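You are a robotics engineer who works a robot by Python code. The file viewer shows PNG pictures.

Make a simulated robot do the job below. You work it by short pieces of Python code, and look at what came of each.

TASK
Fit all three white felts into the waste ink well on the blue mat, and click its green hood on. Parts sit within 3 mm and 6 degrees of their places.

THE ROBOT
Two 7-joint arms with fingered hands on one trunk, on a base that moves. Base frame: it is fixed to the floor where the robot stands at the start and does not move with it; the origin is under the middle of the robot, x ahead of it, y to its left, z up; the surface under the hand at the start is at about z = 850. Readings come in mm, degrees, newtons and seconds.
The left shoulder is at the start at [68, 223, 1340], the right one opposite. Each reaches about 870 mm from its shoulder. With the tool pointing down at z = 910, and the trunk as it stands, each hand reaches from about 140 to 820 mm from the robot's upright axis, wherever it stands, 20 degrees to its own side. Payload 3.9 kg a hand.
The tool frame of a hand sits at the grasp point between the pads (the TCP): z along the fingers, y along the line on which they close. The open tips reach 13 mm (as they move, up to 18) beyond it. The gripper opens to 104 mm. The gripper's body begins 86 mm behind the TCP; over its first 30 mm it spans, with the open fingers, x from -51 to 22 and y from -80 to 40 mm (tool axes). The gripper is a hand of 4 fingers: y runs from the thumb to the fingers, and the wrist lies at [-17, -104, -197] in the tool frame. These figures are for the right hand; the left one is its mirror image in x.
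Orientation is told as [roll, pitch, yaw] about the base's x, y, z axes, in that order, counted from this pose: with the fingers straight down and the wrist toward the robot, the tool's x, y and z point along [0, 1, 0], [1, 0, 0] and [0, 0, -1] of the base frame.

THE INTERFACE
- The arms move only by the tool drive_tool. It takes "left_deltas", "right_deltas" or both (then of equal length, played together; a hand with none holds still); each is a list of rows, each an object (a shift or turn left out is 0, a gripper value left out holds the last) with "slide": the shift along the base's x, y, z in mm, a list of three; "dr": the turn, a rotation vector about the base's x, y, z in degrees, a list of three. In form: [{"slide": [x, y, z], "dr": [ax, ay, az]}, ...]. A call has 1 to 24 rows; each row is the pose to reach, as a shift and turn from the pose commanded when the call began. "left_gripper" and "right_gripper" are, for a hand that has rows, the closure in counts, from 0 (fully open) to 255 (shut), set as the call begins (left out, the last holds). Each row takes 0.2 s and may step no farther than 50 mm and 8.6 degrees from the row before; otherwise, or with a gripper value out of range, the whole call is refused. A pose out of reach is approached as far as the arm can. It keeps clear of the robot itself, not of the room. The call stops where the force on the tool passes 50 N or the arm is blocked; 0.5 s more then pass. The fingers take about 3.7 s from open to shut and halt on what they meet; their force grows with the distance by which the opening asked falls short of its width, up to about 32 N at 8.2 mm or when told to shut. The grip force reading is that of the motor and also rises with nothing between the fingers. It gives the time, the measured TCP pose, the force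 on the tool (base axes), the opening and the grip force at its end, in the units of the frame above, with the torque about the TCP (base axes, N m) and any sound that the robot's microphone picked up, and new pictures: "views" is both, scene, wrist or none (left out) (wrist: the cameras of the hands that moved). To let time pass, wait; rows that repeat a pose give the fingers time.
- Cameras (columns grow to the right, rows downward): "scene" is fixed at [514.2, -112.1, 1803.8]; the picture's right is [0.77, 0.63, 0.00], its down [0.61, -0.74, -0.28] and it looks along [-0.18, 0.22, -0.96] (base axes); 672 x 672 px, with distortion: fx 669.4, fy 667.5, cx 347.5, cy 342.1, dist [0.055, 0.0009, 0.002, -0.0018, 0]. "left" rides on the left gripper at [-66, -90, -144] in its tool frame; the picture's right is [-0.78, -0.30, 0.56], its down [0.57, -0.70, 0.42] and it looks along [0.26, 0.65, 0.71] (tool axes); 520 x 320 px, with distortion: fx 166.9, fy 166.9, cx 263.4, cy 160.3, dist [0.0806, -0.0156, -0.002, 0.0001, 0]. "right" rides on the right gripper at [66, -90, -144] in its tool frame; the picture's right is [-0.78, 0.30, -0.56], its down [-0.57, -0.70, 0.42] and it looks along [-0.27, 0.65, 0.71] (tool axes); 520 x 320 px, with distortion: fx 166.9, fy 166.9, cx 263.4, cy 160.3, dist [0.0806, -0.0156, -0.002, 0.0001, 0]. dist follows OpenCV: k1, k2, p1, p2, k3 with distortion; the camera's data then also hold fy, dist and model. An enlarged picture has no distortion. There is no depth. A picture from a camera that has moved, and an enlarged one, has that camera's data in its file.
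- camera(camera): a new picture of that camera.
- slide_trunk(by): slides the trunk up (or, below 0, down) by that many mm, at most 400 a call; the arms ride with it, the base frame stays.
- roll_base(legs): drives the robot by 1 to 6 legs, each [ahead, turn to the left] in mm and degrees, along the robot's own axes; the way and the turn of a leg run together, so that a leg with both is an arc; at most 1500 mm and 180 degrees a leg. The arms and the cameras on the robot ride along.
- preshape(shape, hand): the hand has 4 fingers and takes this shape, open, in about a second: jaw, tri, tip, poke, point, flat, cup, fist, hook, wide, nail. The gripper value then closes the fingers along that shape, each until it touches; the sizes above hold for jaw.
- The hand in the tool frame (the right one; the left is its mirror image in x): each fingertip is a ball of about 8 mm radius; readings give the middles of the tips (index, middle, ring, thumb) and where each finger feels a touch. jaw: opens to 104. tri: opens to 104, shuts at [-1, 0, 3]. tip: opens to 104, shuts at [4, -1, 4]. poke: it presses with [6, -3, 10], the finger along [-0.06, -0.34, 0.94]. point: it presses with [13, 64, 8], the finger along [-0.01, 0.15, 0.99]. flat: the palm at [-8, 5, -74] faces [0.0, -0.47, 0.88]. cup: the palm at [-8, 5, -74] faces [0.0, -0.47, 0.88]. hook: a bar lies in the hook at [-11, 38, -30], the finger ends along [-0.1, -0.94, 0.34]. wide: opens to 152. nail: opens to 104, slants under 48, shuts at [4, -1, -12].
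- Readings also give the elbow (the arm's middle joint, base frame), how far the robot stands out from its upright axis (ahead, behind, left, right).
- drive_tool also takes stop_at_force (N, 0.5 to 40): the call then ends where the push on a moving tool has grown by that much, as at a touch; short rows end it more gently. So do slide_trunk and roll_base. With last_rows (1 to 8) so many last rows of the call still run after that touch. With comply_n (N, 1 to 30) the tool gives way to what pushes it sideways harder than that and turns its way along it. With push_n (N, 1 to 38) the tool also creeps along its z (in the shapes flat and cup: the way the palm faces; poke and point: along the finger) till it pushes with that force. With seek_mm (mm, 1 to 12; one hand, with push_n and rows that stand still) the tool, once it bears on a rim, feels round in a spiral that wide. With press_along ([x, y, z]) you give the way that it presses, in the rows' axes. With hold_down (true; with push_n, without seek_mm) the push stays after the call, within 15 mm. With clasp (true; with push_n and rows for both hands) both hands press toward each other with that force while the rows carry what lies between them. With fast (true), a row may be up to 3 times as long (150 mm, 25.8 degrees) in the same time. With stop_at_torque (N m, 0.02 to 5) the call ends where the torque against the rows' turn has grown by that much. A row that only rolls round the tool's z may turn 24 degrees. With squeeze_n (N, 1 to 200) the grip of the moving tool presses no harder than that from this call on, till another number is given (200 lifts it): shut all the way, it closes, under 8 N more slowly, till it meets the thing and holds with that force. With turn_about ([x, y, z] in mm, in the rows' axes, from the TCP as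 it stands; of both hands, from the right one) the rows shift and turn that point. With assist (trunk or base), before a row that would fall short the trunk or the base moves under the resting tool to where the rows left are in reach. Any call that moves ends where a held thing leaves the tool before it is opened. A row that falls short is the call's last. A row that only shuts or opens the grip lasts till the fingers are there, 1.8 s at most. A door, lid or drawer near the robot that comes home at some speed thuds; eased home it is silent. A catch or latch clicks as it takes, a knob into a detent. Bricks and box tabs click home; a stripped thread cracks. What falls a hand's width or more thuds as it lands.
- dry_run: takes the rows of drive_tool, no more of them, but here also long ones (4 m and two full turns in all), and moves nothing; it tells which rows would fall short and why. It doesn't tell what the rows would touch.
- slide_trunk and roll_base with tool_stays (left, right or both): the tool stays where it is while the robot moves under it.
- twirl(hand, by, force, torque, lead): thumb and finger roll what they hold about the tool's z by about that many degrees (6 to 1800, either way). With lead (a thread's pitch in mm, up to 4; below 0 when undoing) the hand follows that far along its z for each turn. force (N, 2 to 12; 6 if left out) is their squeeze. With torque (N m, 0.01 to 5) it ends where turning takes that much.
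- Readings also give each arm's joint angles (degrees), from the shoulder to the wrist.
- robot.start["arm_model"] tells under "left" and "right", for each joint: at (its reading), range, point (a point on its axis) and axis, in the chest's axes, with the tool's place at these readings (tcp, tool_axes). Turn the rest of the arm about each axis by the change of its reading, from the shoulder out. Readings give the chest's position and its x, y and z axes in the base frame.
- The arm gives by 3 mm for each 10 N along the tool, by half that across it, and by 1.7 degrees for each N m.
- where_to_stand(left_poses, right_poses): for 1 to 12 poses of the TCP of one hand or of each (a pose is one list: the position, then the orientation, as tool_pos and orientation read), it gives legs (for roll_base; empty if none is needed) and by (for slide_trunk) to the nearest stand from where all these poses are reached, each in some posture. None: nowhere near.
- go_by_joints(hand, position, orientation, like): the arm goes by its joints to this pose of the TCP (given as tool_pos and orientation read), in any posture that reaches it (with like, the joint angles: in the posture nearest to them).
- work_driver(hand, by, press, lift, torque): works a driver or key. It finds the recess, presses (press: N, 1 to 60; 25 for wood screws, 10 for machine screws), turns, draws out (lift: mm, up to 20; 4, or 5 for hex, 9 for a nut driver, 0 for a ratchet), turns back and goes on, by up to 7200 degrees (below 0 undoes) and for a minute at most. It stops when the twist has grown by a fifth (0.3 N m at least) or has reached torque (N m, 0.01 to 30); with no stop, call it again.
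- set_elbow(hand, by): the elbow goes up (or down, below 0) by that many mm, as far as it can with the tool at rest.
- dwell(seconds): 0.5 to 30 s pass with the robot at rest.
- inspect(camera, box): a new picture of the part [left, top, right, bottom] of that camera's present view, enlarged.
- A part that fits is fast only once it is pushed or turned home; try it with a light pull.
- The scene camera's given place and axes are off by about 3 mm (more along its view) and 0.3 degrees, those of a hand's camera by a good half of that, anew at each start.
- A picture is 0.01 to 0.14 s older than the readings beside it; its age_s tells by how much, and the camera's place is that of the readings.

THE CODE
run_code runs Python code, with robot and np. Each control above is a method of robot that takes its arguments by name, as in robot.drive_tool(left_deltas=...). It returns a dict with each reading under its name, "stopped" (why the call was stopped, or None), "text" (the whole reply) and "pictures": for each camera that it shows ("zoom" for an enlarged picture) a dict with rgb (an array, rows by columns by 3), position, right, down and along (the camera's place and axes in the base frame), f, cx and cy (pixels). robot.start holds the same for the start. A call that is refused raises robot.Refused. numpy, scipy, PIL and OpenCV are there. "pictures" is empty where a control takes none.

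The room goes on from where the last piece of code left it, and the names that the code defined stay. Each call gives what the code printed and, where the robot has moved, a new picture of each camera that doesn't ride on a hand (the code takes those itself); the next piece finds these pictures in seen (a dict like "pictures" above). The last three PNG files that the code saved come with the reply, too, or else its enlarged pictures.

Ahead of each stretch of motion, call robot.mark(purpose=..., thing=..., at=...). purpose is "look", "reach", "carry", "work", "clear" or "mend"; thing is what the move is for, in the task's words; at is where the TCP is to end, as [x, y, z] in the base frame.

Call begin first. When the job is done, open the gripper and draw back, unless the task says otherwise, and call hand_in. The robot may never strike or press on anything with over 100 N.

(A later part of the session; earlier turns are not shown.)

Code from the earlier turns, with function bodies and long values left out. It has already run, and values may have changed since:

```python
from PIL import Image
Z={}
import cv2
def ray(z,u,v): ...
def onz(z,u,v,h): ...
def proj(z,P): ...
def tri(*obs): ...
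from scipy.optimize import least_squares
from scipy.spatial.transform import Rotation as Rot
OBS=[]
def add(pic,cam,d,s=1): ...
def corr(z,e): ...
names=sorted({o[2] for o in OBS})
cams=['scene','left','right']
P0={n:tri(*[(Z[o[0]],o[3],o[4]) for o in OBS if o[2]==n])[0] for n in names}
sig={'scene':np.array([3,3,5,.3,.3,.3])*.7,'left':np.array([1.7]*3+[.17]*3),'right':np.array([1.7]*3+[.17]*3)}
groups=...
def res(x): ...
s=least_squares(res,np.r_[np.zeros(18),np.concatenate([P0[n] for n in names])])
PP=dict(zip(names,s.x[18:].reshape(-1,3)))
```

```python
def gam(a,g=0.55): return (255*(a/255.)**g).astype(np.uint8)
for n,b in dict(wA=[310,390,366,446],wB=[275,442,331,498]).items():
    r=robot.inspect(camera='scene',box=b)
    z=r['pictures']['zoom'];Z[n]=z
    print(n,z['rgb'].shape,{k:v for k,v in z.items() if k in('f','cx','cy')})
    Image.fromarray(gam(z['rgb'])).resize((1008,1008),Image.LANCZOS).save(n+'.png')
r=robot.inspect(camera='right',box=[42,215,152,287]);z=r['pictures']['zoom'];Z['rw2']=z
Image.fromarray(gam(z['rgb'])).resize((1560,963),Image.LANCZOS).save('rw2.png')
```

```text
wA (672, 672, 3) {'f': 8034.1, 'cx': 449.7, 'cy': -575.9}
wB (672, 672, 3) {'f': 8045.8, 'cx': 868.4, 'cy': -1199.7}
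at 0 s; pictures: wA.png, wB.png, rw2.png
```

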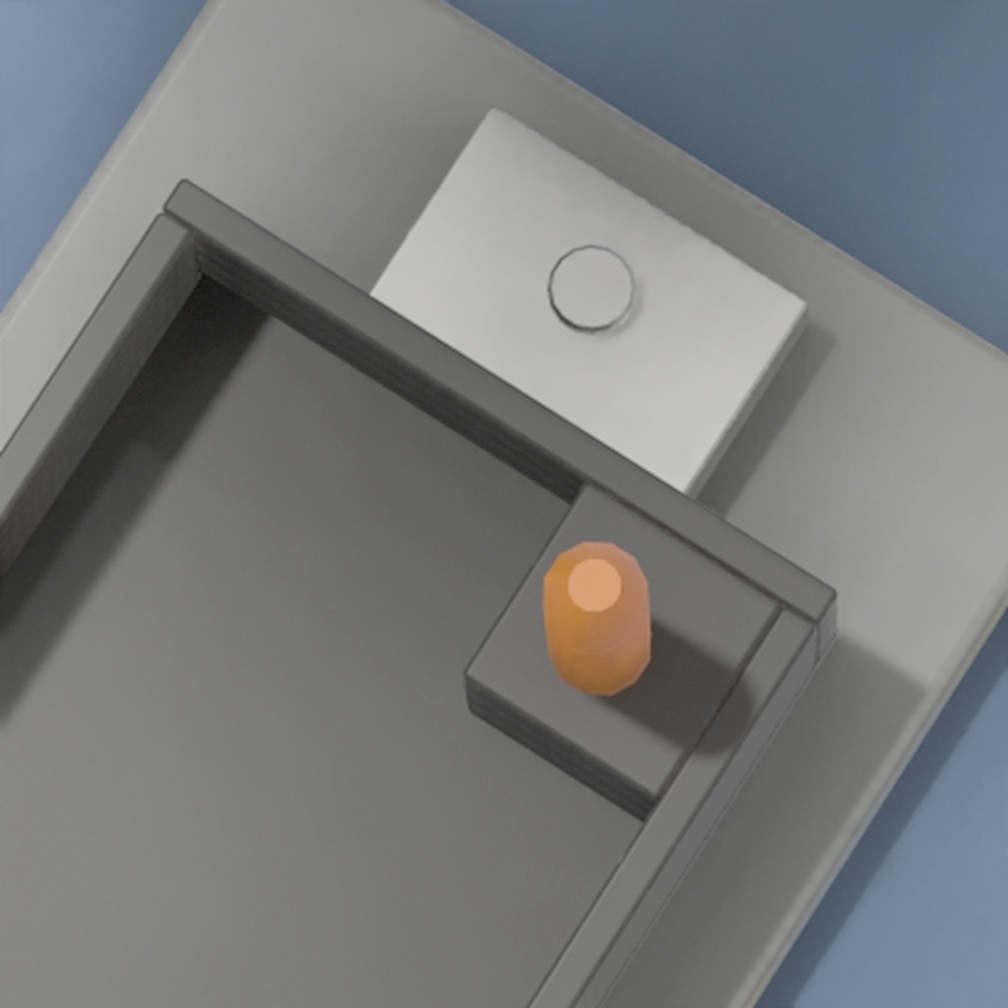

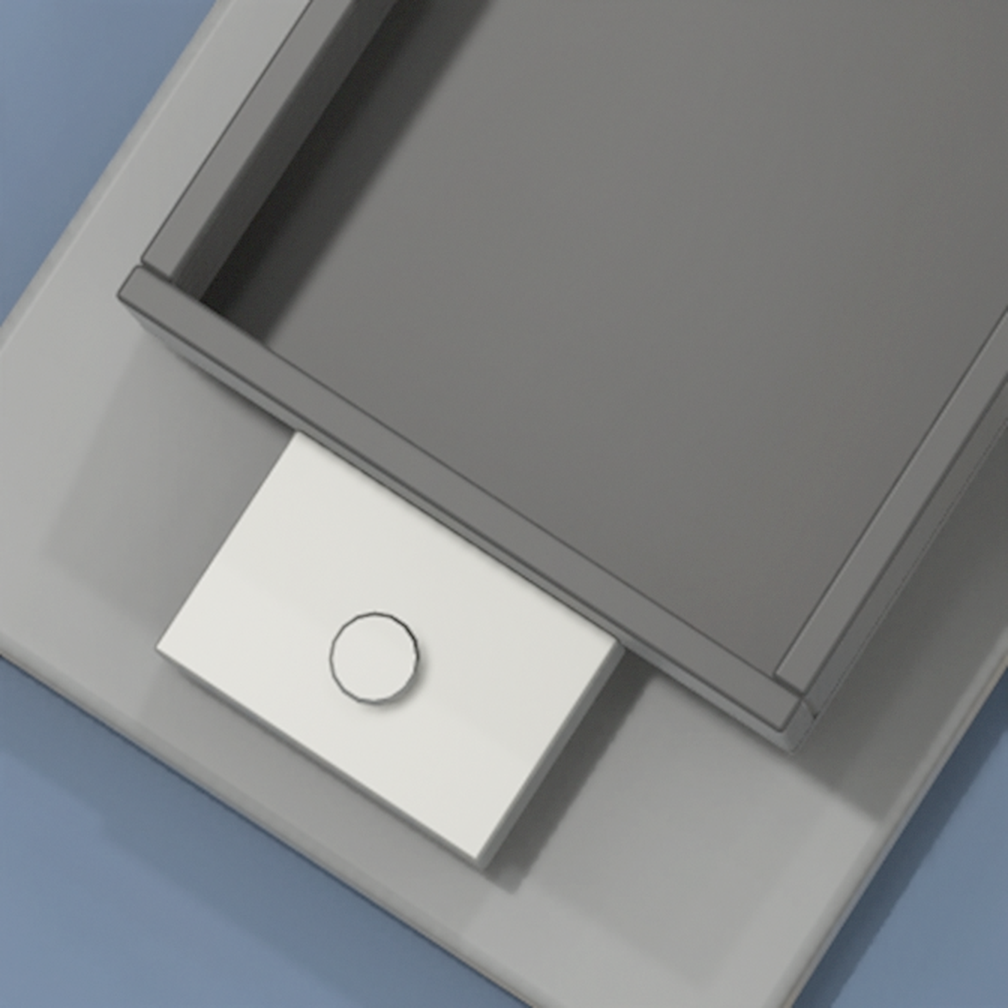

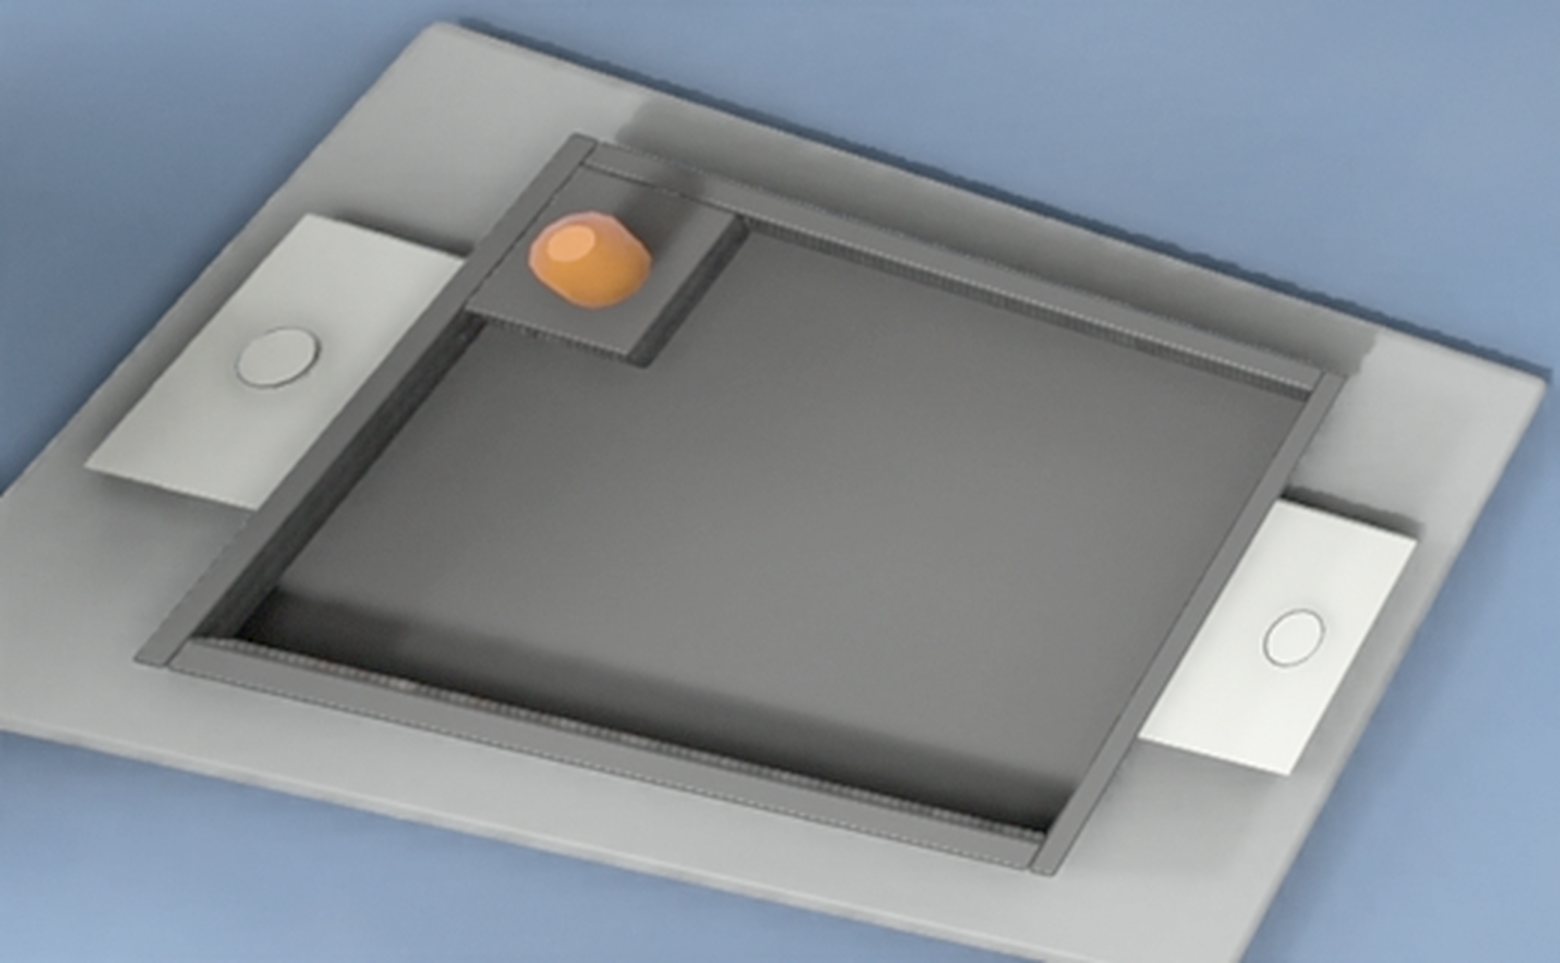

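```python
OBS=[o for o in OBS if not (o[2].startswith('w') or o[2] in('peg','scrL','scrR') or o[2].startswith('pl'))]
add('wA','scene',dict(wNL=(184,179),wFL=(837,590),iFL=(786,601),iNL=(188,227),bk=(466,675),bkb=(470,712),peg=(594,585),scrL=(591,287)),1.5)
add('wB','scene',dict(wNR=(117,295),wFR=(783,730),iNR=(166,281),iFR=(775,676),scrR=(374,657)),1.5)
add('rw2','right',dict(wFL=(574,133),wNL=(134,660),wNR=(1055,876),wFR=(1347,375),iNL=(186,638),iFL=(581,164),iFR=(1312,388),iNR=(1043,843),bk=(627,355),bkb=(645,367),peg=(572,242),scrL=(276,357),scrR=(1294,638)),3)
groups=[['wFL','wNL','wNR','wFR','iFL','iNL','iNR','iFR'],['scrL','scrR'],['P%d'%i for i in range(1,7)]+['S%d'%i for i in range(1,9)],['H1','H2','H3','H4','hole'],['k1','k2','k3','k4'],['P6b','P4b','S8b']]
names=sorted({o[2] for o in OBS})
P0={n:tri(*[(Z[o[0]],o[3],o[4]) for o in OBS if o[2]==n])[0] for n in names}
s=least_squares(res,np.r_[np.zeros(18),np.concatenate([P0[n] for n in names])])
print(s.cost,s.x[:18].reshape(3,6))
PP=dict(zip(names,s.x[18:].reshape(-1,3)));E={c:s.x[6*i:6*i+6] for i,c in enumerate(cams)}
for n in names:print(n,PP[n],P0[n])
def edges(ns,PP=PP):
    for a,b in zip(ns,ns[1:]+ns[:1]):
        d=PP[b]-PP[a];print(a,b,round(np.linalg.norm(d[:2]),1),round(np.degrees(np.arctan2(d[1],d[0])),1))
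edges(['wFL','wNL','wNR','wFR']);edges(['iFL','iNL','iNR','iFR']);edges(['H1','H2','H3','H4']);edges(['P%d'%i for i in range(1,7)]);edges(['S%d'%i for i in range(1,9)])
zc=corr(Z['fL'],E['scene'])
for i,uv in enumerate([(440,152),(540,187),(425,492),(105,374),(143,282),(361,358)]):
    PP['L%d'%(i+1)]=onz(zc,*uv,PP['P1'][2]);print('L',i+1,PP['L%d'%(i+1)])
edges(['L%d'%i for i in range(1,7)])
```

```text
29.60221960273641 [[-3.4   1.41  0.36  0.02 -0.4   0.02]
 [ 0.07  0.32  1.57  0.04 -0.05  0.06]
 [-0.16 -1.86 -1.32  0.08 -0.   -0.06]]
H1 [609.35 193.36 869.35] [612.98 195.52 866.34]
H2 [696.47 150.1  869.09] [700.69 151.97 866.02]
H3 [669.38  94.6  868.88] [672.88  96.   866.67]
H4 [582.08 138.21 869.05] [585.03 139.91 867.04]
H4b [582.46 137.98 851.54] [585.41 139.65 849.54]
P1 [459.41 147.2  882.64] [461.53 148.77 881.93]
P2 [489.53 163.81 882.7 ] [491.81 165.47 881.28]
P3 [514.86 118.19 882.74] [517.16 119.65 881.86]
P4 [500.48 110.04 882.84] [502.69 111.53 882.41]
P4b [500.39 110.27 851.7 ] [508.17 125.76 813.69]
P5 [491.37 125.53 882.66] [493.54 127.02 881.79]
P6 [476.01 117.06 882.74] [478.09 118.51 882.35]
P6b [475.83 117.5  851.63] [482.27 134.61 810.36]
S1 [542.46  29.05 882.62] [544.42  30.37 882.72]
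S2 [559.66  25.36 882.95] [561.77  26.53 882.78]
S3 [563.98  42.55 882.63] [566.11  43.8  882.16]
S4 [580.08  38.91 882.84] [582.32  40.16 882.39]
S5 [572.59   5.27 882.86] [574.65   6.57 883.05]
S6 [554.97   9.21 882.85] [556.94  10.31 882.92]
S7 [551.09  -8.2  882.84] [552.94  -6.9  883.4 ]
S8 [534.84  -4.32 882.73] [536.56  -3.07 883.14]
S8b [535.06  -4.4  851.45] [536.96  -3.07 852.05]
bk [402.01 -15.72 879.73] [402.06  -3.31 810.51]
bkb [402.02 -15.81 862.69] [402.12  -3.35 791.97]
hole [615.47 174.84 869.2 ] [618.99 176.82 866.4 ]
iFL [417.63   4.   881.39] [419.63  17.38 819.39]
iFR [428.58 -85.32 881.39] [431.57 -81.74 846.26]
iNL [363.38  -2.62 881.59] [356.22  15.51 787.65]
iNR [374.03 -92.03 881.5 ] [373.99 -88.77 847.54]
k1 [629.3  156.03 879.59] [632.96 157.87 876.64]
k2 [663.44 138.59 880.16] [667.09 140.27 877.76]
k3 [658.11 127.55 879.8 ] [661.71 129.2  877.41]
k4 [623.48 144.95 879.82] [626.88 146.69 877.41]
peg [408.76  -7.79 910.32] [409.77   4.81 848.95]
scrL [388.81  15.27 869.04] [387.02  32.33 793.33]
scrR [ 402.91 -103.22  869.01] [ 404.74 -100.6   841.19]
wFL [420.16   7.16 881.44] [422.48  20.55 821.4 ]
wFR [431.62 -88.02 881.42] [434.78 -84.67 848.38]
wNL [360.49   0.02 881.38] [351.87  19.75 779.49]
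wNR [371.76 -95.27 881.47] [371.94 -92.32 851.72]
wFL wNL 60.1 -173.2
wNL wNR 96.0 -83.3
wNR wFR 60.3 6.9
wFR wFL 95.9 96.9
iFL iNL 54.7 -173.0
iNL iNR 90.0 -83.2
iNR iFR 55.0 7.0
iFR iFL 90.0 97.0
H1 H2 97.3 -26.4
H2 H3 61.8 -116.0
H3 H4 97.6 153.5
H4 H1 61.5 63.7
P1 P2 34.4 28.9
P2 P3 52.2 -61.0
P3 P4 16.5 -150.5
P4 P5 18.0 120.5
P5 P6 17.5 -151.1
P6 P1 34.4 118.8
S1 S2 17.6 -12.1
S2 S3 17.7 75.9
S3 S4 16.5 -12.8
S4 S5 34.5 -102.6
S5 S6 18.1 167.4
S6 S7 17.8 -102.6
S7 S8 16.7 166.6
S8 S1 34.2 77.1
L 1 [355.78 145.2  882.64]
L 2 [371.33 150.53 882.64]
L 3 [388.   101.   882.64]
L 4 [338.22  84.6  882.64]
L 5 [333.4   99.73 882.64]
L 6 [367.1  111.46 882.64]
L1 L2 16.4 18.9
L2 L3 52.3 -71.4
L3 L4 52.4 -161.8
L4 L5 15.9 107.7
L5 L6 35.7 19.2
L6 L1 35.6 108.5
at 0 s; pictures: none, as the robot has not moved
```

```python
pcs={'P':[(0,2),(1,2),(0,1),(1,1),(1,0)],'S':[(0,0),(0,1),(1,1),(1,2)],'V':[(0,0),(1,0),(2,0),(2,1),(2,2)]}
ang0={'P':29.0,'S':-12.8,'V':18.5}
free={(i,j) for i in range(3) for j in range(5)}-{(2,4)}
def pl(n):
    out=[]
    c=pcs[n]
    for k in range(4):
        for di in range(-4,8):
            for dj in range(-4,8):
                q={(a+di,b+dj) for a,b in c}
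                if q<=free: out.append((k,di,dj,q))
        c=[(-b,a) for a,b in c]
    return out
for a in pl('P'):
    for b in pl('S'):
        if a[3]&b[3]:continue
        for c in pl('V'):
            if c[3]&(a[3]|b[3]):continue
            print({n:(x[:3],round((6.9+90*x[0]-ang0[n]+180)%360-180,1)) for n,x in zip('PSV',(a,b,c))})
            for i in (2,1,0):
                print(' '.join('P' if (i,j) in a[3] else 'S' if (i,j) in b[3] else 'V' if (i,j) in c[3] else '#' for j in (4,3,2,1,0)))
```

```text
{'P': ((2, 1, 3), 157.9), 'S': ((1, 2, 3), 109.7), 'V': ((0, 0, 0), -11.6)}
# S V V V
S S P P V
S P P P V
{'P': ((2, 1, 3), 157.9), 'S': ((3, 0, 4), -70.3), 'V': ((0, 0, 0), -11.6)}
# S V V V
S S P P V
S P P P V
at 0 s; pictures: none, as the robot has not moved
```

```python
c={'S':([550,28,880],[403,-25,890]),'P':([483,138,880],[388,-55,890]),'V':([362,100,880],[400,-80,890]),'H':([643,142,882],[396,-44,908])}
for n,y0,y1 in [('S',77,7),('S',-103,7),('S',-13,97),('P',-151,7),('P',29,-173),('P',-61,97),('P',119,-83),('V',18,7),('H',64,7),('H',-116,-173)]:
    for h in ['left','right']:
        a,b=c[n]
        try:
            r=robot.where_to_stand(**{h+'_poses':[a+[0,0,y0],b+[0,0,y1],[b[0],b[1],b[2]+60,0,0,y1]]})
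            print(n,y0,y1,h,r['text'].replace('\n',' | '))
        except robot.Refused as e: print(n,h,e)
```

```text
S 77 7 left legs: [[0.0, -45.0], [106.1, 0.0], [0.0, 45.0]] | by: 0.0
S 77 7 right legs: [] | by: -100.0
S -103 7 left legs: [[75.0, 0.0]] | by: -100.0
S -103 7 right legs: [[0.0, 45.0], [106.1, 0.0], [0.0, -30.0]] | by: 0.0
S -13 97 left legs: [[0.0, -90.0], [75.0, 0.0], [0.0, 90.0]] | by: 0.0
S -13 97 right legs: [] | by: 0.0
P -151 7 left legs: [[75.0, 0.0]] | by: 0.0
P -151 7 right legs: [[0.0, 56.3], [270.4, 0.0], [0.0, -56.3]] | by: 0.0
P 29 -173 left legs: [[75.0, 0.0]] | by: 0.0
P 29 -173 right legs: [] | by: 0.0
P -61 97 left legs: [[0.0, -90.0], [75.0, 0.0], [0.0, 90.0]] | by: 0.0
P -61 97 right legs: [[0.0, 45.0], [106.1, 0.0], [0.0, -45.0]] | by: -100.0
P 119 -83 left legs: [] | by: -100.0
P 119 -83 right legs: [[0.0, 15.0]] | by: -100.0
V 18 7 left legs: [] | by: 0.0
V 18 7 right legs: [] | by: 0.0
H 64 7 left legs: [[75.0, 0.0]] | by: -100.0
H 64 7 right legs: [[0.0, 56.3], [270.4, 0.0], [0.0, -56.3]] | by: 0.0
H -116 -173 left legs: [[150.0, 0.0]] | by: -100.0
H -116 -173 right legs: [[0.0, 33.7], [270.4, 0.0], [0.0, -33.7]] | by: -100.0
at 0 s; pictures: scene
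```

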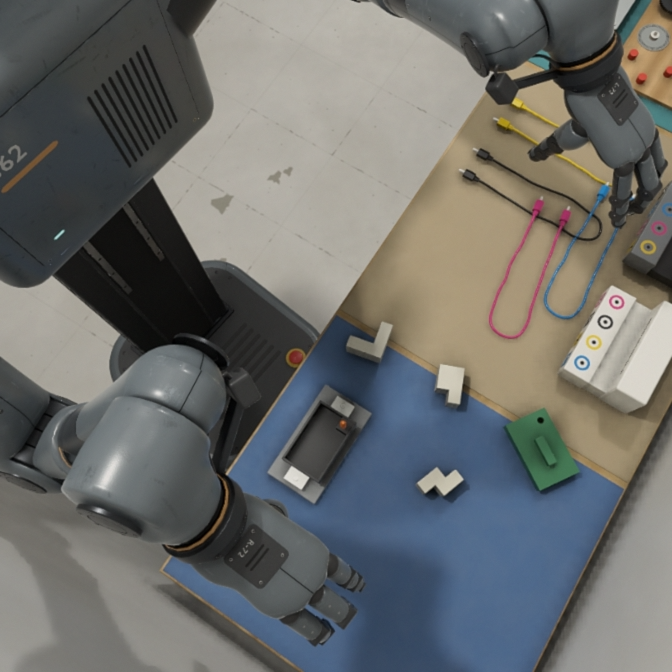

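```python
AM=robot.start['arm_model']
R0=np.array([[0,1,0],[1,0,0],[0,0,-1.]]).T
def Rt(o): return Rot.from_euler('xyz',o,degrees=True).as_matrix()@R0
def fk(h,q,chest=np.array([0.3,-0.7,1339.8])):
    m=AM[h];R=np.eye(3);t=np.zeros(3);pts=[]
    for i in range(7):
        a=np.array(m['axis'][i]);a=a/np.linalg.norm(a);p=np.array(m['point'][i])
        pts.append(R@p+t+chest)
        Ri=Rot.from_rotvec(a*np.radians(q[i]-m['at'][i])).as_matrix()
        t=R@(p-Ri@p)+t;R=R@Ri
    return R@np.array(m['tcp'])+t+chest,R@np.array(m['tool_axes']).T,pts
def ik(h,p,o,q0,dz=0,w=0.02):
    rg=np.array(AM[h]['range']);Rg=Rt(o);ch=np.array([0.3,-0.7,1339.8+dz])
    def f(q):
        P,R,_=fk(h,q,ch)
        return np.r_[P-p,200*Rot.from_matrix(R@Rg.T).as_rotvec(),w*(q-q0)]
    s=least_squares(f,np.clip(q0,rg[:,0]+.5,rg[:,1]-.5),bounds=(rg[:,0],rg[:,1]))
    return s.x,np.linalg.norm(s.fun[:6]),fk(h,s.x,ch)[2]
np.set_printoptions(precision=1)
for dz in (0,-80):
  q=np.array(AM['right']['at'])
  print('dz',dz)
  for nm,p,y in [('S',[562,24,880],77),('Sw',[403,-25,890],7),('P',[483,138,880],29),('Pup',[470,100,960],60),('Pm',[430,20,960],120),('Pw^',[388,-55,950],187),('Pw',[388,-55,890],187),('m',[370,20,980],100),('V',[362,100,880],18),('Vw',[400,-80,890],7),('H',[643,142,882],64),('Hw',[396,-44,950],7)]:
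    q,e,pts=ik('right',np.array(p),[0,0,y],q,dz);print(nm,q,round(e,1),pts[3],pts[5])
```

```text
dz 0
S [ 26.4   0.6 -23.2  74.7  39.3 -72.  -49.6] 0.0 [ 225.7 -202.4 1091.6] [ 554.9  -81.5 1076.6]
Sw [-27.4 -11.4 -38.8 110.2 -34.2 -58.6  18.8] 0.0 [ -31.7 -142.7 1078.4] [ 301.5  -54.4 1086.6]
P [  1.5 -21.8 -36.8  78.7 -23.4 -56.8  11.6] 0.0 [ 100.3  -99.6 1078.7] [ 399.8   72.7 1076.6]
Pup [  7.2 -12.9 -33.8 100.1   8.  -78.9 -23.7] 0.0 [ 127.6 -141.7 1066.6] [ 432.4    1.2 1156.6]
Pm [  17.5   -1.8  -24.3  100.    46.1 -109.1  -72.7] 0.0 [ 183.2 -196.2 1071.8] [ 496.8  -62.  1156.6]
Pw^ [  39.9   27.4  -54.5  101.3   83.4 -115.  -110.8] 0.0 [ 282.  -310.9 1151.5] [ 489.6  -25.6 1146.6]
Pw [  38.5   25.1  -59.6   93.2   77.9 -109.  -117.2] 0.0 [ 275.3 -300.6 1140.6] [ 489.6  -25.6 1086.6]
m [  7.6  13.5 -35.9 122.6  46.6 -94.6 -44.7] 0.0 [ 134.6 -272.4 1060.1] [ 404.7  -79.9 1176.6]
V [-12.2  -1.1 -58.7 100.2 -33.1 -65.   39.8] 0.0 [  24.7 -191.6 1054.3] [ 267.9   51.8 1076.6]
Vw [-19.   12.9 -40.8 118.2 -21.2 -63.7  33.3] 0.0 [  -8.5 -266.8 1062.5] [ 298.4 -109.4 1086.6]
H [ 65.6  -8.8 -58.9  21.7  78.1 -38.7 -35.6] 1.6 [ 321.8 -103.6 1222.5] [ 610.3   40.1 1078.9]
Hw [ 69.5 -23.  -30.8   2.   18.5 -83.   34.5] 231.7 [ 296.   -45.2 1246.4] [ 582.2   83.  1092.4]
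dz -80
S [ 27.8   1.5 -21.7  86.2  38.9 -82.4 -42.7] 0.0 [ 232.6 -206.2 1015.4] [ 554.9  -81.5 1076.6]
Sw [-18.4  -3.2 -45.  122.  -30.3 -76.6  24.4] 0.0 [   0.1 -184.2  979.9] [ 301.5  -54.4 1086.6]
P [  7.9 -16.2 -42.9  90.9 -16.9 -71.7  16.3] 0.0 [ 126.2 -122.2  992.9] [ 399.8   72.7 1076.6]
Pup [ 15.2 -10.2 -34.9 108.   12.1 -89.9 -15.4] 0.0 [ 164.4 -151.3  993.4] [ 432.4    1.2 1156.6]
Pm [  23.9    1.6  -23.6  108.2   55.8 -115.   -60.5] 0.0 [ 215.  -209.2 1005.3] [ 496.8  -62.  1156.6]
Pw^ [  49.4   33.9  -53.5  108.8   98.7 -115.  -102.3] 0.0 [ 312.9 -330.  1121.1] [ 489.6  -25.6 1146.6]
Pw [  46.6   32.2  -59.   103.8   91.5 -110.4 -108.3] 0.0 [ 303.3 -324.8 1103.8] [ 489.6  -25.6 1086.6]
m [ 20.4  24.  -36.4 130.8  60.7 -94.1 -29.1] 0.0 [ 200.6 -317.2 1015. ] [ 404.7  -79.9 1176.6]
V [  3.9   7.2 -66.6 113.4 -21.8 -84.   48.7] 0.0 [ 102.1 -232.6  970.9] [ 267.9   51.8 1076.6]
Vw [ -8.2  24.8 -46.2 131.4 -13.8 -79.9  42.6] 0.0 [  46.  -325.4  988.5] [ 298.4 -109.4 1086.6]
H [ 54.3  -4.5 -35.5  49.5  44.5 -58.  -23.8] 0.1 [ 314.  -143.3 1104.4] [ 612.3   40.8 1078.6]
Hw [-10.    4.5 -46.6 132.6 -24.3 -90.6  28.4] 0.0 [  38.3 -224.6  970.8] [ 294.5  -73.4 1146.6]
at 0 s; pictures: none, as the robot has not moved
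```

```python
from scipy.interpolate import PchipInterpolator
ST=dict(robot.start)
def upd(r,show=True):
    ST.update({k:v for k,v in r.items() if k!='pictures'})
    if show:
        print('t',r.get('time'),'stopped',r.get('stopped'))
        for l in r['text'].split('\n'):
            if not l.startswith(('left_','stands','chest axes','time')):print('  ',l)
    return r
def cnt(w): return int(round(255*(1-w/104)))
def mkrows(wps,v=42,w=7.5,nmin=3):
    # wps: list of [x,y,z,yaw(unwrapped)] ; smooth path from the measured pose
    p0=np.array(ST['right_tool_pos']);o0=ST['right_orientation']
    y0=o0[2] if o0[2]>-120 else o0[2]+360
    Wp=np.array([list(p0)+[y0]]+[list(x) for x in wps],float)
    d=np.maximum(np.linalg.norm(np.diff(Wp[:,:3],axis=0),axis=1)/v,np.abs(np.diff(Wp[:,3]))/w)
    s=np.r_[0,np.cumsum(d)];f=PchipInterpolator(s,Wp)
    for n in range(max(nmin,int(np.ceil(s[-1]))),80):
        vel=np.minimum(1,np.minimum(np.arange(1,n+1),np.arange(n,0,-1))/2.5)
        Q=f(np.r_[0,np.cumsum(vel)]/vel.sum()*s[-1]);D=np.diff(Q,axis=0)
        if np.linalg.norm(D[:,:3],axis=1).max()<=v*1.1 and np.abs(D[:,3]).max()<=w*1.1:break
    return [dict(slide=[float(x) for x in q[:3]-p0],dr=[0,0,float(q[3]-y0)]) for q in Q[1:]]
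def drive(rows,show=True,**k): return upd(robot.drive_tool(right_deltas=rows,**k),show)
cS=np.mean([PP['S%d'%i] for i in range(1,9)],axis=0);print(cS)
robot.mark(purpose='reach',thing='white felt (S shape)',at=[557,13,884])
upd(robot.preshape(shape='tip',hand='right'))
rows=mkrows([[545,-10,1000,-11],[556.5,13,935,-12.8]])
print(len(rows),robot.dry_run(right_deltas=rows)['text'])
```

```text
[557.5  17.2 882.8]
t 0.9 stopped None
   right_tool_pos: [481.6, -154.5, 1165.6]
   right_orientation: [0.0, 0.1, 0.1]
   right_wrist_force: [-0.3, -0.6, 0.0]
   right_torque: [-0.02, 0.0, 0.02]
   right_width: 98.5
   right_grip_force: 0.0
   right_shape: tip
   right_fingertips: [[11.5, 58.1, 2.8], [-11.0, -4.4, -40.9], [-29.4, -6.2, -50.5], [0.2, -60.1, 1.1]]
   right_joint angles: [18.5, 8.2, -18.3, 135.0, -1.1, -115.1, 24.3]
   right_elbow: [194.8, -248.5, 1078.0]
   trunk travel left (down, up): [-793.0, 147.0]
   robot x, y, heading: [0.9, 0.2, 0.2]
   chest position: [0.2, -0.7, 1339.8]
9 every row is in reach
right fingertips at the last pose, as now bent (base frame): [[615.0, 12.0, 931.0], [550.0, 3.0, 975.0], [542.0, -15.0, 985.0], [497.0, 26.0, 933.0]]
at 1 s; pictures: scene
```

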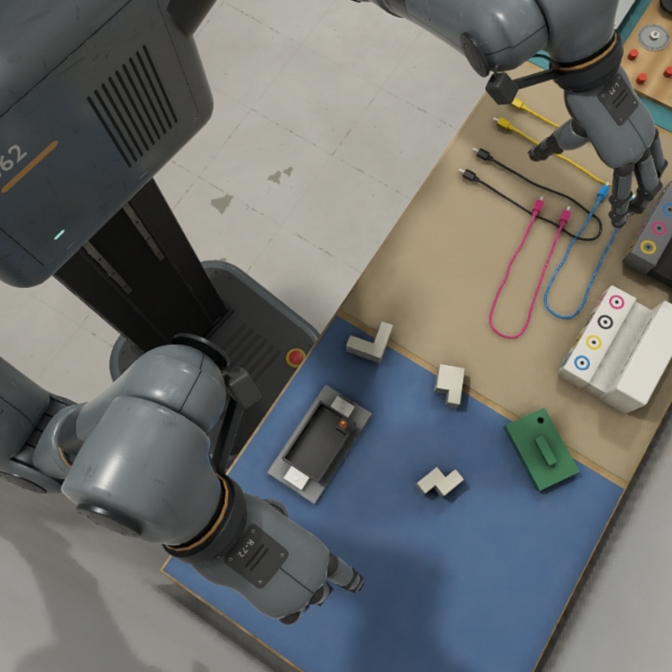

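```python
yaw=-22.0
tcp=cS-Rt([0,0,yaw])@np.array([4.3,-1,0]);print(tcp)
rows=mkrows([[tcp[0]-12,tcp[1]-25,990,-20],[tcp[0],tcp[1],925,yaw]])
print(len(rows),robot.dry_run(right_deltas=rows)['text'])
r=drive(rows,right_gripper=cnt(56),views='wrist')
Z['r1']=r['pictures']['right'];Image.fromarray(Z['r1']['rgb']).resize((1040,640),Image.LANCZOS).save('r1.png')
```

```text
[556.8  12.9 882.8]
9 every row is in reach
right fingertips at the last pose, as now bent (base frame): [[614.0, 2.0, 921.0], [548.0, 4.0, 965.0], [538.0, -12.0, 975.0], [501.0, 35.0, 923.0]]
t 3.1 stopped None
   right_tool_pos: [554.0, 11.6, 924.0]
   right_orientation: [-0.3, 0.0, -22.2]
   right_wrist_force: [-0.7, -0.4, 0.2]
   right_torque: [-0.01, -0.01, 0.0]
   right_width: 54.6
   right_grip_force: 0.0
   right_shape: tip
   right_fingertips: [[10.3, 34.1, 4.5], [-11.6, -3.1, -44.1], [-29.8, -7.0, -54.1], [0.0, -36.4, 2.9]]
   right_joint angles: [31.2, 11.3, -58.2, 85.6, -5.0, -88.4, 85.8]
   right_elbow: [240.4, -238.5, 1101.7]
   right joints allow a turn about the tool's z of: [50.0, -170.0]
   trunk travel left (down, up): [-793.0, 147.0]
   robot x, y, heading: [0.9, 0.2, 0.2]
   chest position: [0.4, -0.6, 1340.1]
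at 3 s; pictures: scene, r1.png
```

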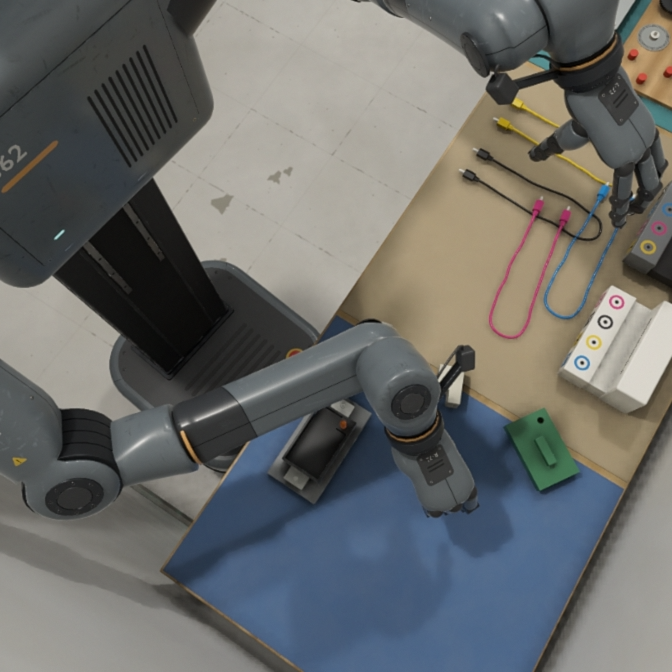

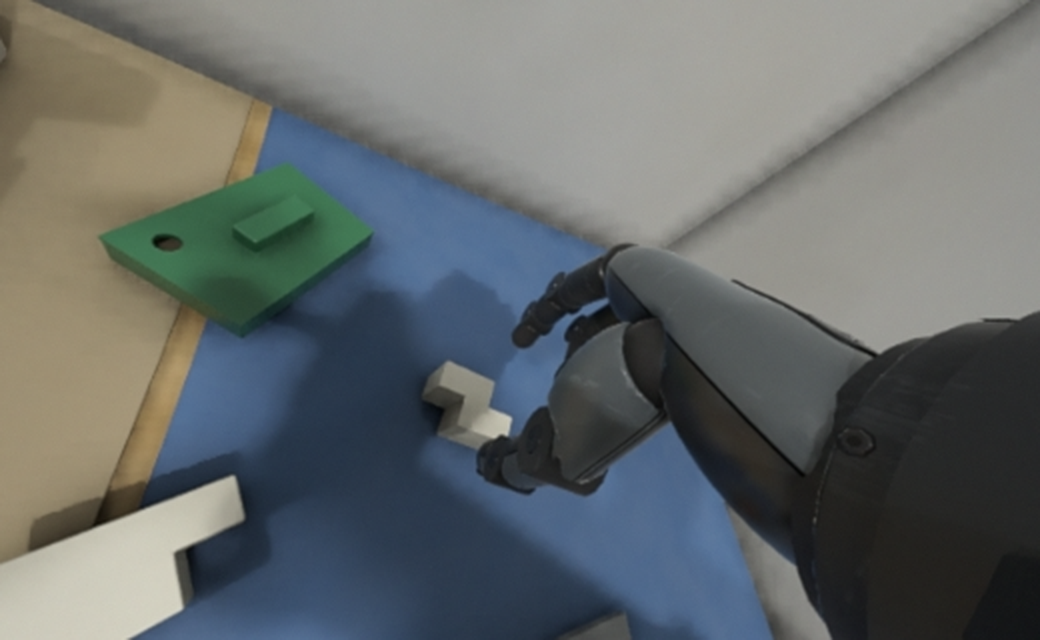

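```python
from PIL import ImageDraw
def zoom(n,cam,box,g=0.7,s=2,pts=None,lines=None):
    r=robot.inspect(camera=cam,box=box);z=r['pictures']['zoom'];Z[n]=z
    show(n,cam,g,s,pts,lines);return r
def show(n,cam,g=0.7,s=2,pts=None,lines=None):
    z=Z[n];h,w=z['rgb'].shape[:2]
    im=Image.fromarray(gam(z['rgb'],g)).resize((int(w*s),int(h*s)),Image.LANCZOS);d=ImageDraw.Draw(im)
    zc=corr(z,E[cam])
    if pts is not None:
        for u,v in (proj(zc,pts)+.5)*s-.5:d.ellipse([u-2,v-2,u+2,v+2],fill='red')
    for L in (lines or []):
        q=(proj(zc,L)+.5)*s-.5;d.line([tuple(x) for x in q],fill='red',width=1)
    im.save(n+'.png')
r=zoom('rS1','right',[195,165,295,235],pts=[PP['S%d'%i] for i in range(1,9)]);print(r['text'],r.keys())
r=zoom('rH1','right',[45,75,195,175],pts=[PP[k] for k in ('H1','H2','H3','H4','H4b','k1','k2','k3','k4','hole')])
print(Z['rS1']['position'],Z['r1']['position'])
```

```text
4.65 times; it has an f, cx and cy of its own dict_keys(['stopped', 'text', '4.65 times; it has an f, cx and cy of its own', 'pictures'])
[ 496.5  107.1 1066.4] [ 496.5  107.1 1066.4]
at 3 s; pictures: rS1.png, rH1.png
```

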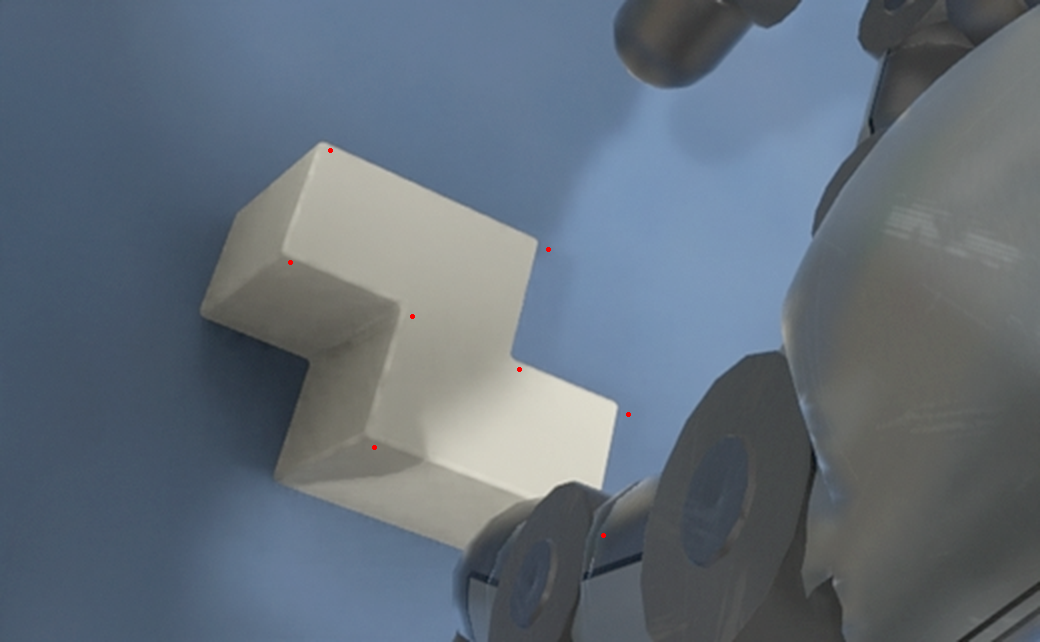

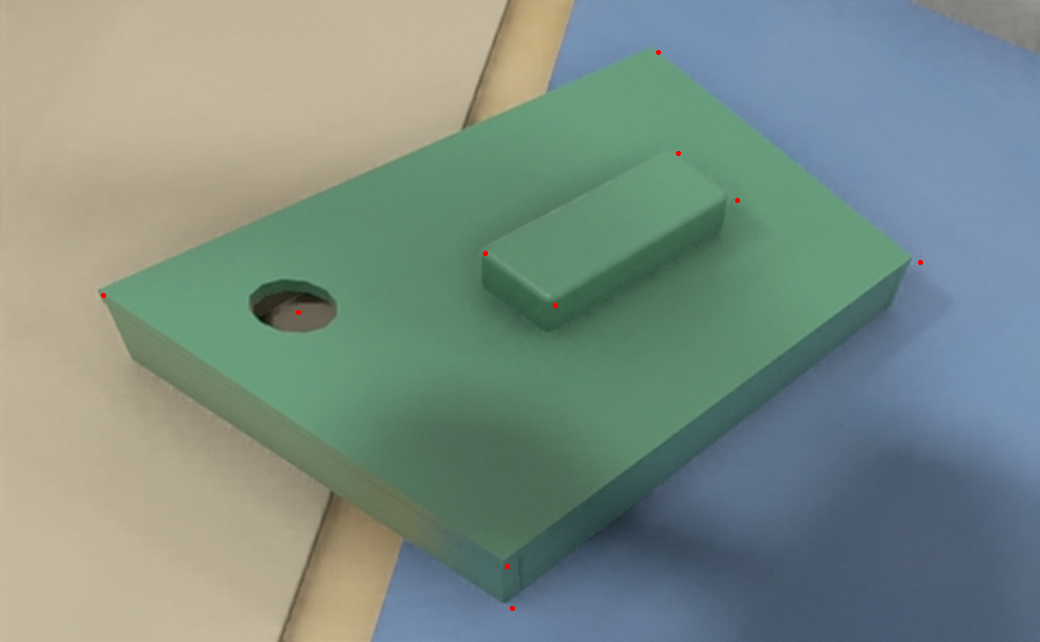

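```python
def toolf(P,st=None):
    st=st or ST
    return (np.array(P)-st['right_tool_pos'])@Rt(st['right_orientation'])
def basef(P,st=None):
    st=st or ST
    return np.array(P)@Rt(st['right_orientation']).T+st['right_tool_pos']
print(toolf(Z['rS1']['position']),toolf(Z['rwell']['position'],robot.start),Z['rS1']['f'])
print('tip px',(proj(Z['rS1'],basef(ST['right_fingertips'][0]))+.5)*2,(proj(corr(Z['rS1'],E['right']),basef(ST['right_fingertips'][0]))+.5)*2)
add('rS1','right',dict(S4=(321,140),S3=(281,252),S2=(401,302),S1=(366,436),S5=(539,241),S6=(512,357),S7=(619,403),S3b=(199,314),S1b=(273,481)),2)
add('lS','left',dict(S3b=(268,482),S1b=(481,497)),2)
add('rH1','right',dict(H1=(98,290),H2=(651,47),H3=(912,259),H4=(504,559),H4b=(507,603),hole=(293,306),k1=(481,251),k2=(671,148),k3=(728,194),k4=(549,302)),2)
groups[-1]+=['S3b','S1b']
from scipy.sparse import lil_matrix
EXTRA=[]
def bundle():
    global PP,E,DS
    names=sorted({o[2] for o in OBS})
    stance=lambda o:(o[1],)+tuple(np.round(Z[o[0]]['position'],1))
    sts=sorted({stance(o) for o in OBS if o[1]!='scene'})
    pics=sorted({o[0] for o in OBS});byp={p:[o for o in OBS if o[0]==p] for p in pics}
    n0=18+6*len(sts)
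    def res(x):
        E={c:x[6*i:6*i+6] for i,c in enumerate(cams)};D=dict(zip(sts,x[18:n0].reshape(-1,6)));P=dict(zip(names,x[n0:].reshape(-1,3)))
        r=[]
        for p in pics:
            os_=byp[p];cam=os_[0][1]
            zc=corr(Z[p],E[cam]+D.get(stance(os_[0]),0))
            X=np.array([P[o[2]] for o in os_]);dist=np.linalg.norm(X-zc['position'],axis=1).mean()
            r+=list(((proj(zc,X)-[o[3:5] for o in os_])/max(0.7,0.3*zc['f']/dist)).ravel())
        for c in cams:r+=list(E[c]/sig[c])
        for k in sts:r+=list(D[k]/np.array([.7]*3+[.1]*3))
        for g in groups:
            zz=np.array([P[n][2] for n in g if n in P]);r+=list((zz-zz.mean())/0.3)
        for f in EXTRA:r+=list(f(P))
        return np.array(r)
    x0=np.concatenate([PP[n] if n in PP else tri(*[(Z[o[0]],o[3],o[4]) for o in OBS if o[2]==n])[0] for n in names])
    s=least_squares(res,np.r_[np.zeros(n0),x0],method='lm')
    PP.update(zip(names,s.x[n0:].reshape(-1,3)));E={c:s.x[6*i:6*i+6] for i,c in enumerate(cams)};DS=dict(zip(sts,s.x[18:n0].reshape(-1,6)))
    with np.printoptions(precision=2):print(s.cost,len(s.fun)-len(s.x),'\n',s.x[:n0].reshape(-1,6))
bundle()
for n in ['S1','S4','S5','S8','S1b','P1','P3','H1','H3','k1','wFL','wNR','bkb','peg']:print(n,PP[n])
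cS=np.mean([PP['S%d'%i] for i in range(1,9)],axis=0);print(cS,toolf(cS))
```

```text
[  65.9  -89.3 -142.7] [  65.9  -90.6 -141.1] 776.1
tip px [[671.9  23. ]] [[673.3  38.9]]
42.95884350705163 164 
 [[-3.51  1.22 -1.35 -0.04 -0.38 -0.  ]
 [-0.27  0.22  1.75 -0.03 -0.05  0.06]
 [ 0.09 -1.23 -0.75  0.03  0.05 -0.03]
 [-0.05  0.04  0.3  -0.01 -0.02  0.02]
 [-0.1  -0.38  0.04  0.06 -0.02 -0.06]
 [ 0.11  0.17 -0.17 -0.05  0.04  0.05]]
S1 [543.5  28.8 880.6]
S4 [581.3  38.7 880.7]
S5 [573.7   4.9 880.7]
S8 [535.8  -4.7 880.6]
S1b [543.6  28.7 849.4]
P1 [460.  147.3 880.5]
P3 [515.8 118.2 880.6]
H1 [610.7 193.8 866.9]
H3 [670.9  94.7 866.6]
k1 [630.6 156.2 877.3]
wFL [420.7   6.7 879.2]
wNR [372.1 -96.1 879.2]
bkb [402.5 -16.2 860.9]
peg [409.3  -8.2 908.4]
[558.6  16.9 880.6] [ 6.9  2.3 43.3]
at 3 s; pictures: none, as the robot has not moved
```

```python
yaw=-23.3
tcp=cS-Rt([0,0,yaw])@np.array([4.75,-1.2,0]);tcp[2]=878.5;print(tcp)
robot.mark(purpose='reach',thing='white felt (S shape)',at=[float(x) for x in tcp])
r=drive(mkrows([[*tcp,yaw]],v=16))
r=drive([{}],right_gripper=255,squeeze_n=12)
r=zoom('rS2','right',[195,160,305,240],pts=[PP['S%d'%i] for i in range(1,9)])
```

```text
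[557.8  12.1 878.5]
t 4.3 stopped None
   right_tool_pos: [560.9, 12.5, 879.3]
   right_orientation: [-0.1, 0.0, -23.0]
   right_wrist_force: [0.2, 0.2, -0.4]
   right_torque: [-0.02, 0.01, -0.01]
   right_width: 54.6
   right_grip_force: 0.1
   right_shape: tip
   right_fingertips: [[10.3, 34.1, 4.5], [-11.6, -3.1, -44.1], [-29.8, -7.0, -54.1], [0.0, -36.4, 2.9]]
   right_joint angles: [30.8, 9.2, -59.8, 76.9, -6.4, -82.1, 89.0]
   right_elbow: [235.8, -229.6, 1095.4]
   right joints allow a turn about the tool's z of: [40.0, -150.0]
   trunk travel left (down, up): [-793.0, 147.0]
   robot x, y, heading: [0.9, 0.2, 0.2]
   chest position: [0.4, -0.6, 1340.1]
t 6.2 stopped None
   right_tool_pos: [560.7, 12.3, 879.2]
   right_orientation: [-0.1, 0.0, -23.0]
   right_wrist_force: [-0.5, -0.4, 0.7]
   right_mean force: [-0.08, 0.0, 0.01]
   right_torque: [-0.02, -0.01, 0.0]
   right_width: 30.0
   right_grip_force: 12.2
   right_shape: tip
   right_fingertips: [[9.3, 19.8, 4.1], [-10.8, -3.7, -51.4], [-29.3, -7.3, -59.9], [-1.0, -24.8, 3.2]]
   right_touch: [[7.2, 15.1, 4.2], -, -, [0.0, -19.8, 2.9]]
   right_joint angles: [30.7, 9.2, -59.8, 76.9, -6.4, -82.1, 89.1]
   right_elbow: [235.8, -229.6, 1095.4]
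   right joints allow a turn about the tool's z of: [40.0, -150.0]
   trunk travel left (down, up): [-793.0, 147.0]
   robot x, y, heading: [0.9, 0.2, 0.2]
   chest position: [0.3, -0.6, 1340.1]
at 6 s; pictures: scene, rS2.png
```

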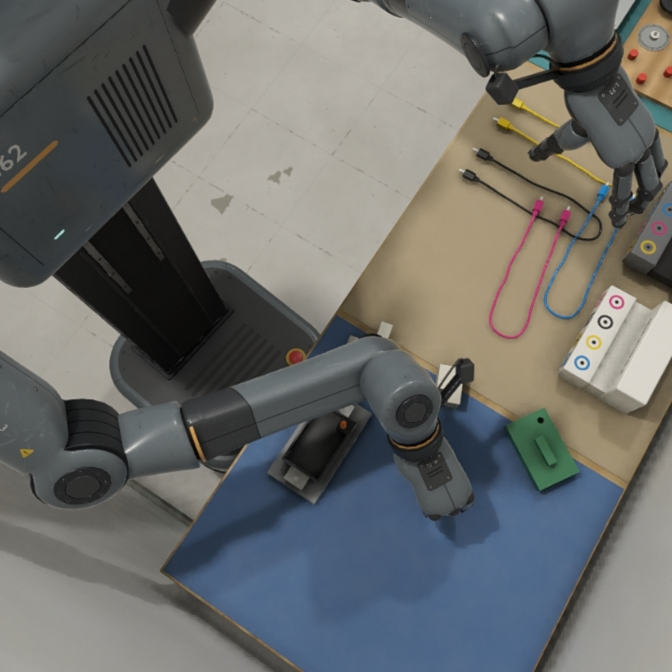

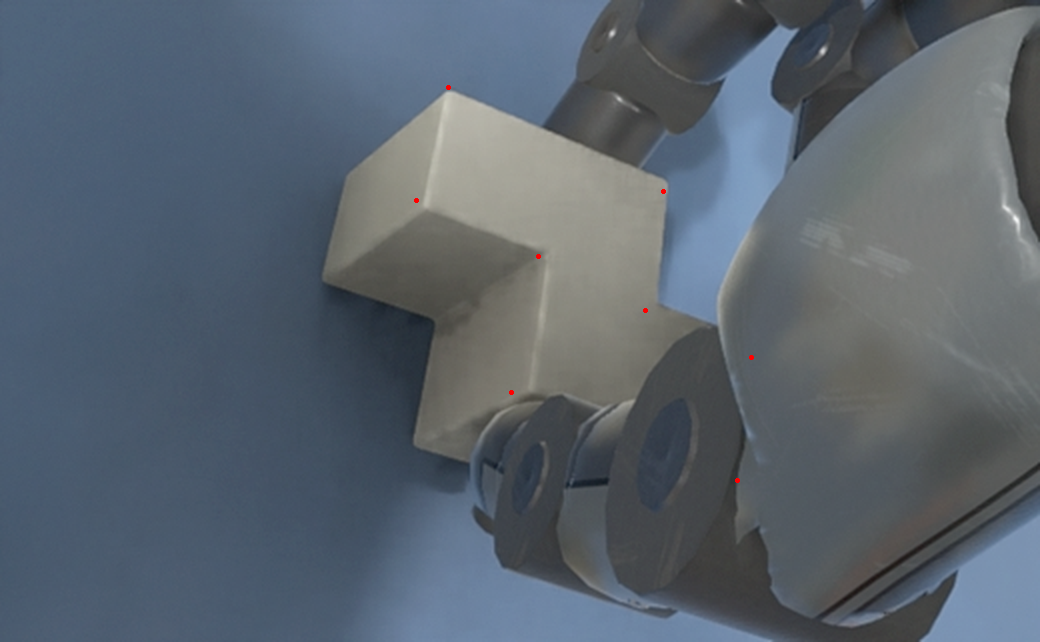

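```python
pit=17.85;gap=1.3;FH=31.2
def outline(poly):
    P=np.array(poly,float)*pit;n=len(P)
    area=np.sum(P[:,0]*np.roll(P[:,1],-1)-P[:,1]*np.roll(P[:,0],-1));sg=np.sign(area)
    Q=[]
    for i in range(n):
        a=P[i]-P[i-1];b=P[(i+1)%n]-P[i];a/=np.linalg.norm(a);b/=np.linalg.norm(b)
        Q.append(P[i]+sg*gap/2*(np.array([-a[1],a[0]])+np.array([-b[1],b[0]])))
    return np.array(Q)
def prism(pre,Q,h):
    M={}
    for i,q in enumerate(Q):M[pre+str(i+1)]=np.r_[q,0];M[pre+str(i+1)+'b']=np.r_[q,-h]
    return M
OUT={'S':outline([(0,2),(1,2),(1,3),(2,3),(2,1),(1,1),(1,0),(0,0)])-np.array([1,1.5])*pit,
     'P':outline([(0,3),(2,3),(2,0),(1,0),(1,1),(0,1)])-np.array([1,2])*pit,
     'L':outline([(2,3),(3,3),(3,0),(0,0),(0,1),(2,1)])-np.array([1.5,.5])*pit}
MOD={k:prism(k,v,FH) for k,v in OUT.items()}
def place(x,P): return np.array(P)@Rot.from_euler('xyz',x[3:],degrees=True).as_matrix().T+x[:3]
def fitpose(pic,M,obs,x0,s=2,cam='right',prior=None):
    zc=corr(Z[pic],E[cam]);X=np.array([M[k] for k in obs]);U=(np.array(list(obs.values()))+.5)/s-.5
    x0=np.array(x0,float);pr=np.array(prior if prior is not None else [50]*6)
    r=least_squares(lambda x:np.r_[(proj(zc,place(x,X))-U).ravel()/.7,(x-x0)/pr],x0)
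    print('fit',r.x,'rms px',round(float(np.sqrt(np.mean(r.fun[:-6]**2))*.7),2),'sd',np.sqrt(np.diag(np.linalg.inv(r.jac.T@r.jac))));return r.x
xS=fitpose('rS2',MOD['S'],dict(S4=(449,88),S3=(424,208),S2=(547,255),S5=(668,182),S6=(659,304),S3b=(321,280),S4b=(346,176),S2b=(434,320),S1b=(413,445)),[*cS,0,0,-12.8])
print(toolf(xS[:3]))
xS=fitpose('rS2',MOD['S'],dict(S4=(449,88),S3=(424,208),S2=(547,255),S5=(668,182),S6=(659,304),S3b=(321,280),S4b=(346,176),S2b=(434,320),S1b=(413,445)),[*cS,0,0,-12.8],prior=[50,50,.5,1,1,50])
print(toolf(xS[:3]))
wc=np.mean([PP[k] for k in ('iFL','iFR','iNL','iNR')],axis=0);wa=6.9;print(wc)
def wellp(i,j): return wc+Rot.from_euler('z',wa,degrees=True).apply([(i-1)*pit,(j-2)*pit,0])
print(wellp(1,3.5),wellp(.5,1.5),wellp(1,0))
```

```text
fit [558.4  17.  883.3  -0.2   0.3  -9.4] rms px 0.7 sd [0.2 0.3 0.5 0.3 0.3 0.3]
[ 3.4 -3.9 -4.1]
fit [559.   16.2 881.9  -0.    0.5  -9.4] rms px 0.83 sd [0.2 0.2 0.4 0.3 0.3 0.3]
[ 2.9 -3.1 -2.7]
[396.4 -44.5 879.2]
[393.2 -17.9 879.2] [388.6 -54.5 879.2] [400.7 -80.  879.2]
at 6 s; pictures: none, as the robot has not moved
```

```python
yaw=83.3
tS=wellp(1,3.5)-Rt([0,0,yaw])@np.array([3.5,-2.8,0]);print(tS)
robot.mark(purpose='carry',thing='white felt (S shape)',at=[float(tS[0]),float(tS[1]),888])
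p=ST['right_tool_pos']
rows=mkrows([[p[0]-1,p[1],905,-21],[520,3,955,5],[430,-12,960,62],[tS[0],tS[1],945,yaw]])
print(len(rows),robot.dry_run(right_deltas=rows)['text'])
r=drive(rows,views='wrist')
Z['r2']=r['pictures']['right'];show('r2','right')
rim=lambda:[[PP[k] for k in ('iFL','iFR','iNR','iNL','iFL')]]
r=zoom('rS3','right',[150,140,310,250],g=.55,lines=rim())
```

```text
[397.  -15.6 879.2]
17 every row is in reach
right fingertips at the last pose, as now bent (base frame): [[390.0, 6.0, 941.0], [407.0, -19.0, 996.0], [425.0, -25.0, 1005.0], [394.0, -39.0, 942.0]]
t 7.8 stopped stopped in row 6 (right hand): the arm was blocked (forearm on something outside); the commanded pose is now the measured one
   right_tool_pos: [534.0, 12.6, 948.4]
   right_orientation: [0.2, -0.3, -4.2]
   right_wrist_force: [-0.2, -0.3, -0.4]
   right_torque: [-0.06, 0.0, -0.01]
   right_width: 30.0
   right_grip_force: 11.7
   right_shape: tip
   right_fingertips: [[9.3, 19.8, 4.1], [-10.2, -2.0, -57.9], [-30.4, -4.8, -63.5], [-0.2, -24.7, 2.7]]
   right_touch: [[8.3, 15.3, 3.4], -, -, [0.8, -18.6, 2.5]]
   right_joint angles: [28.5, 20.0, -58.5, 99.7, -0.7, -82.7, 71.9]
   right_elbow: [233.4, -285.7, 1104.9]
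   right joints allow a turn about the tool's z of: [60.0, -240.0]
   the right forearm leant on something, up to 32 N
   trunk travel left (down, up): [-793.0, 147.0]
   robot x, y, heading: [0.9, 0.2, 0.2]
   chest position: [-0.3, 3.0, 1340.6]
   stops so far: 1
   stopped in row 6 (right hand): the arm was blocked (forearm on something outside); the commanded pose is now the measured one
at 8 s; pictures: scene, r2.png, rS3.png
```

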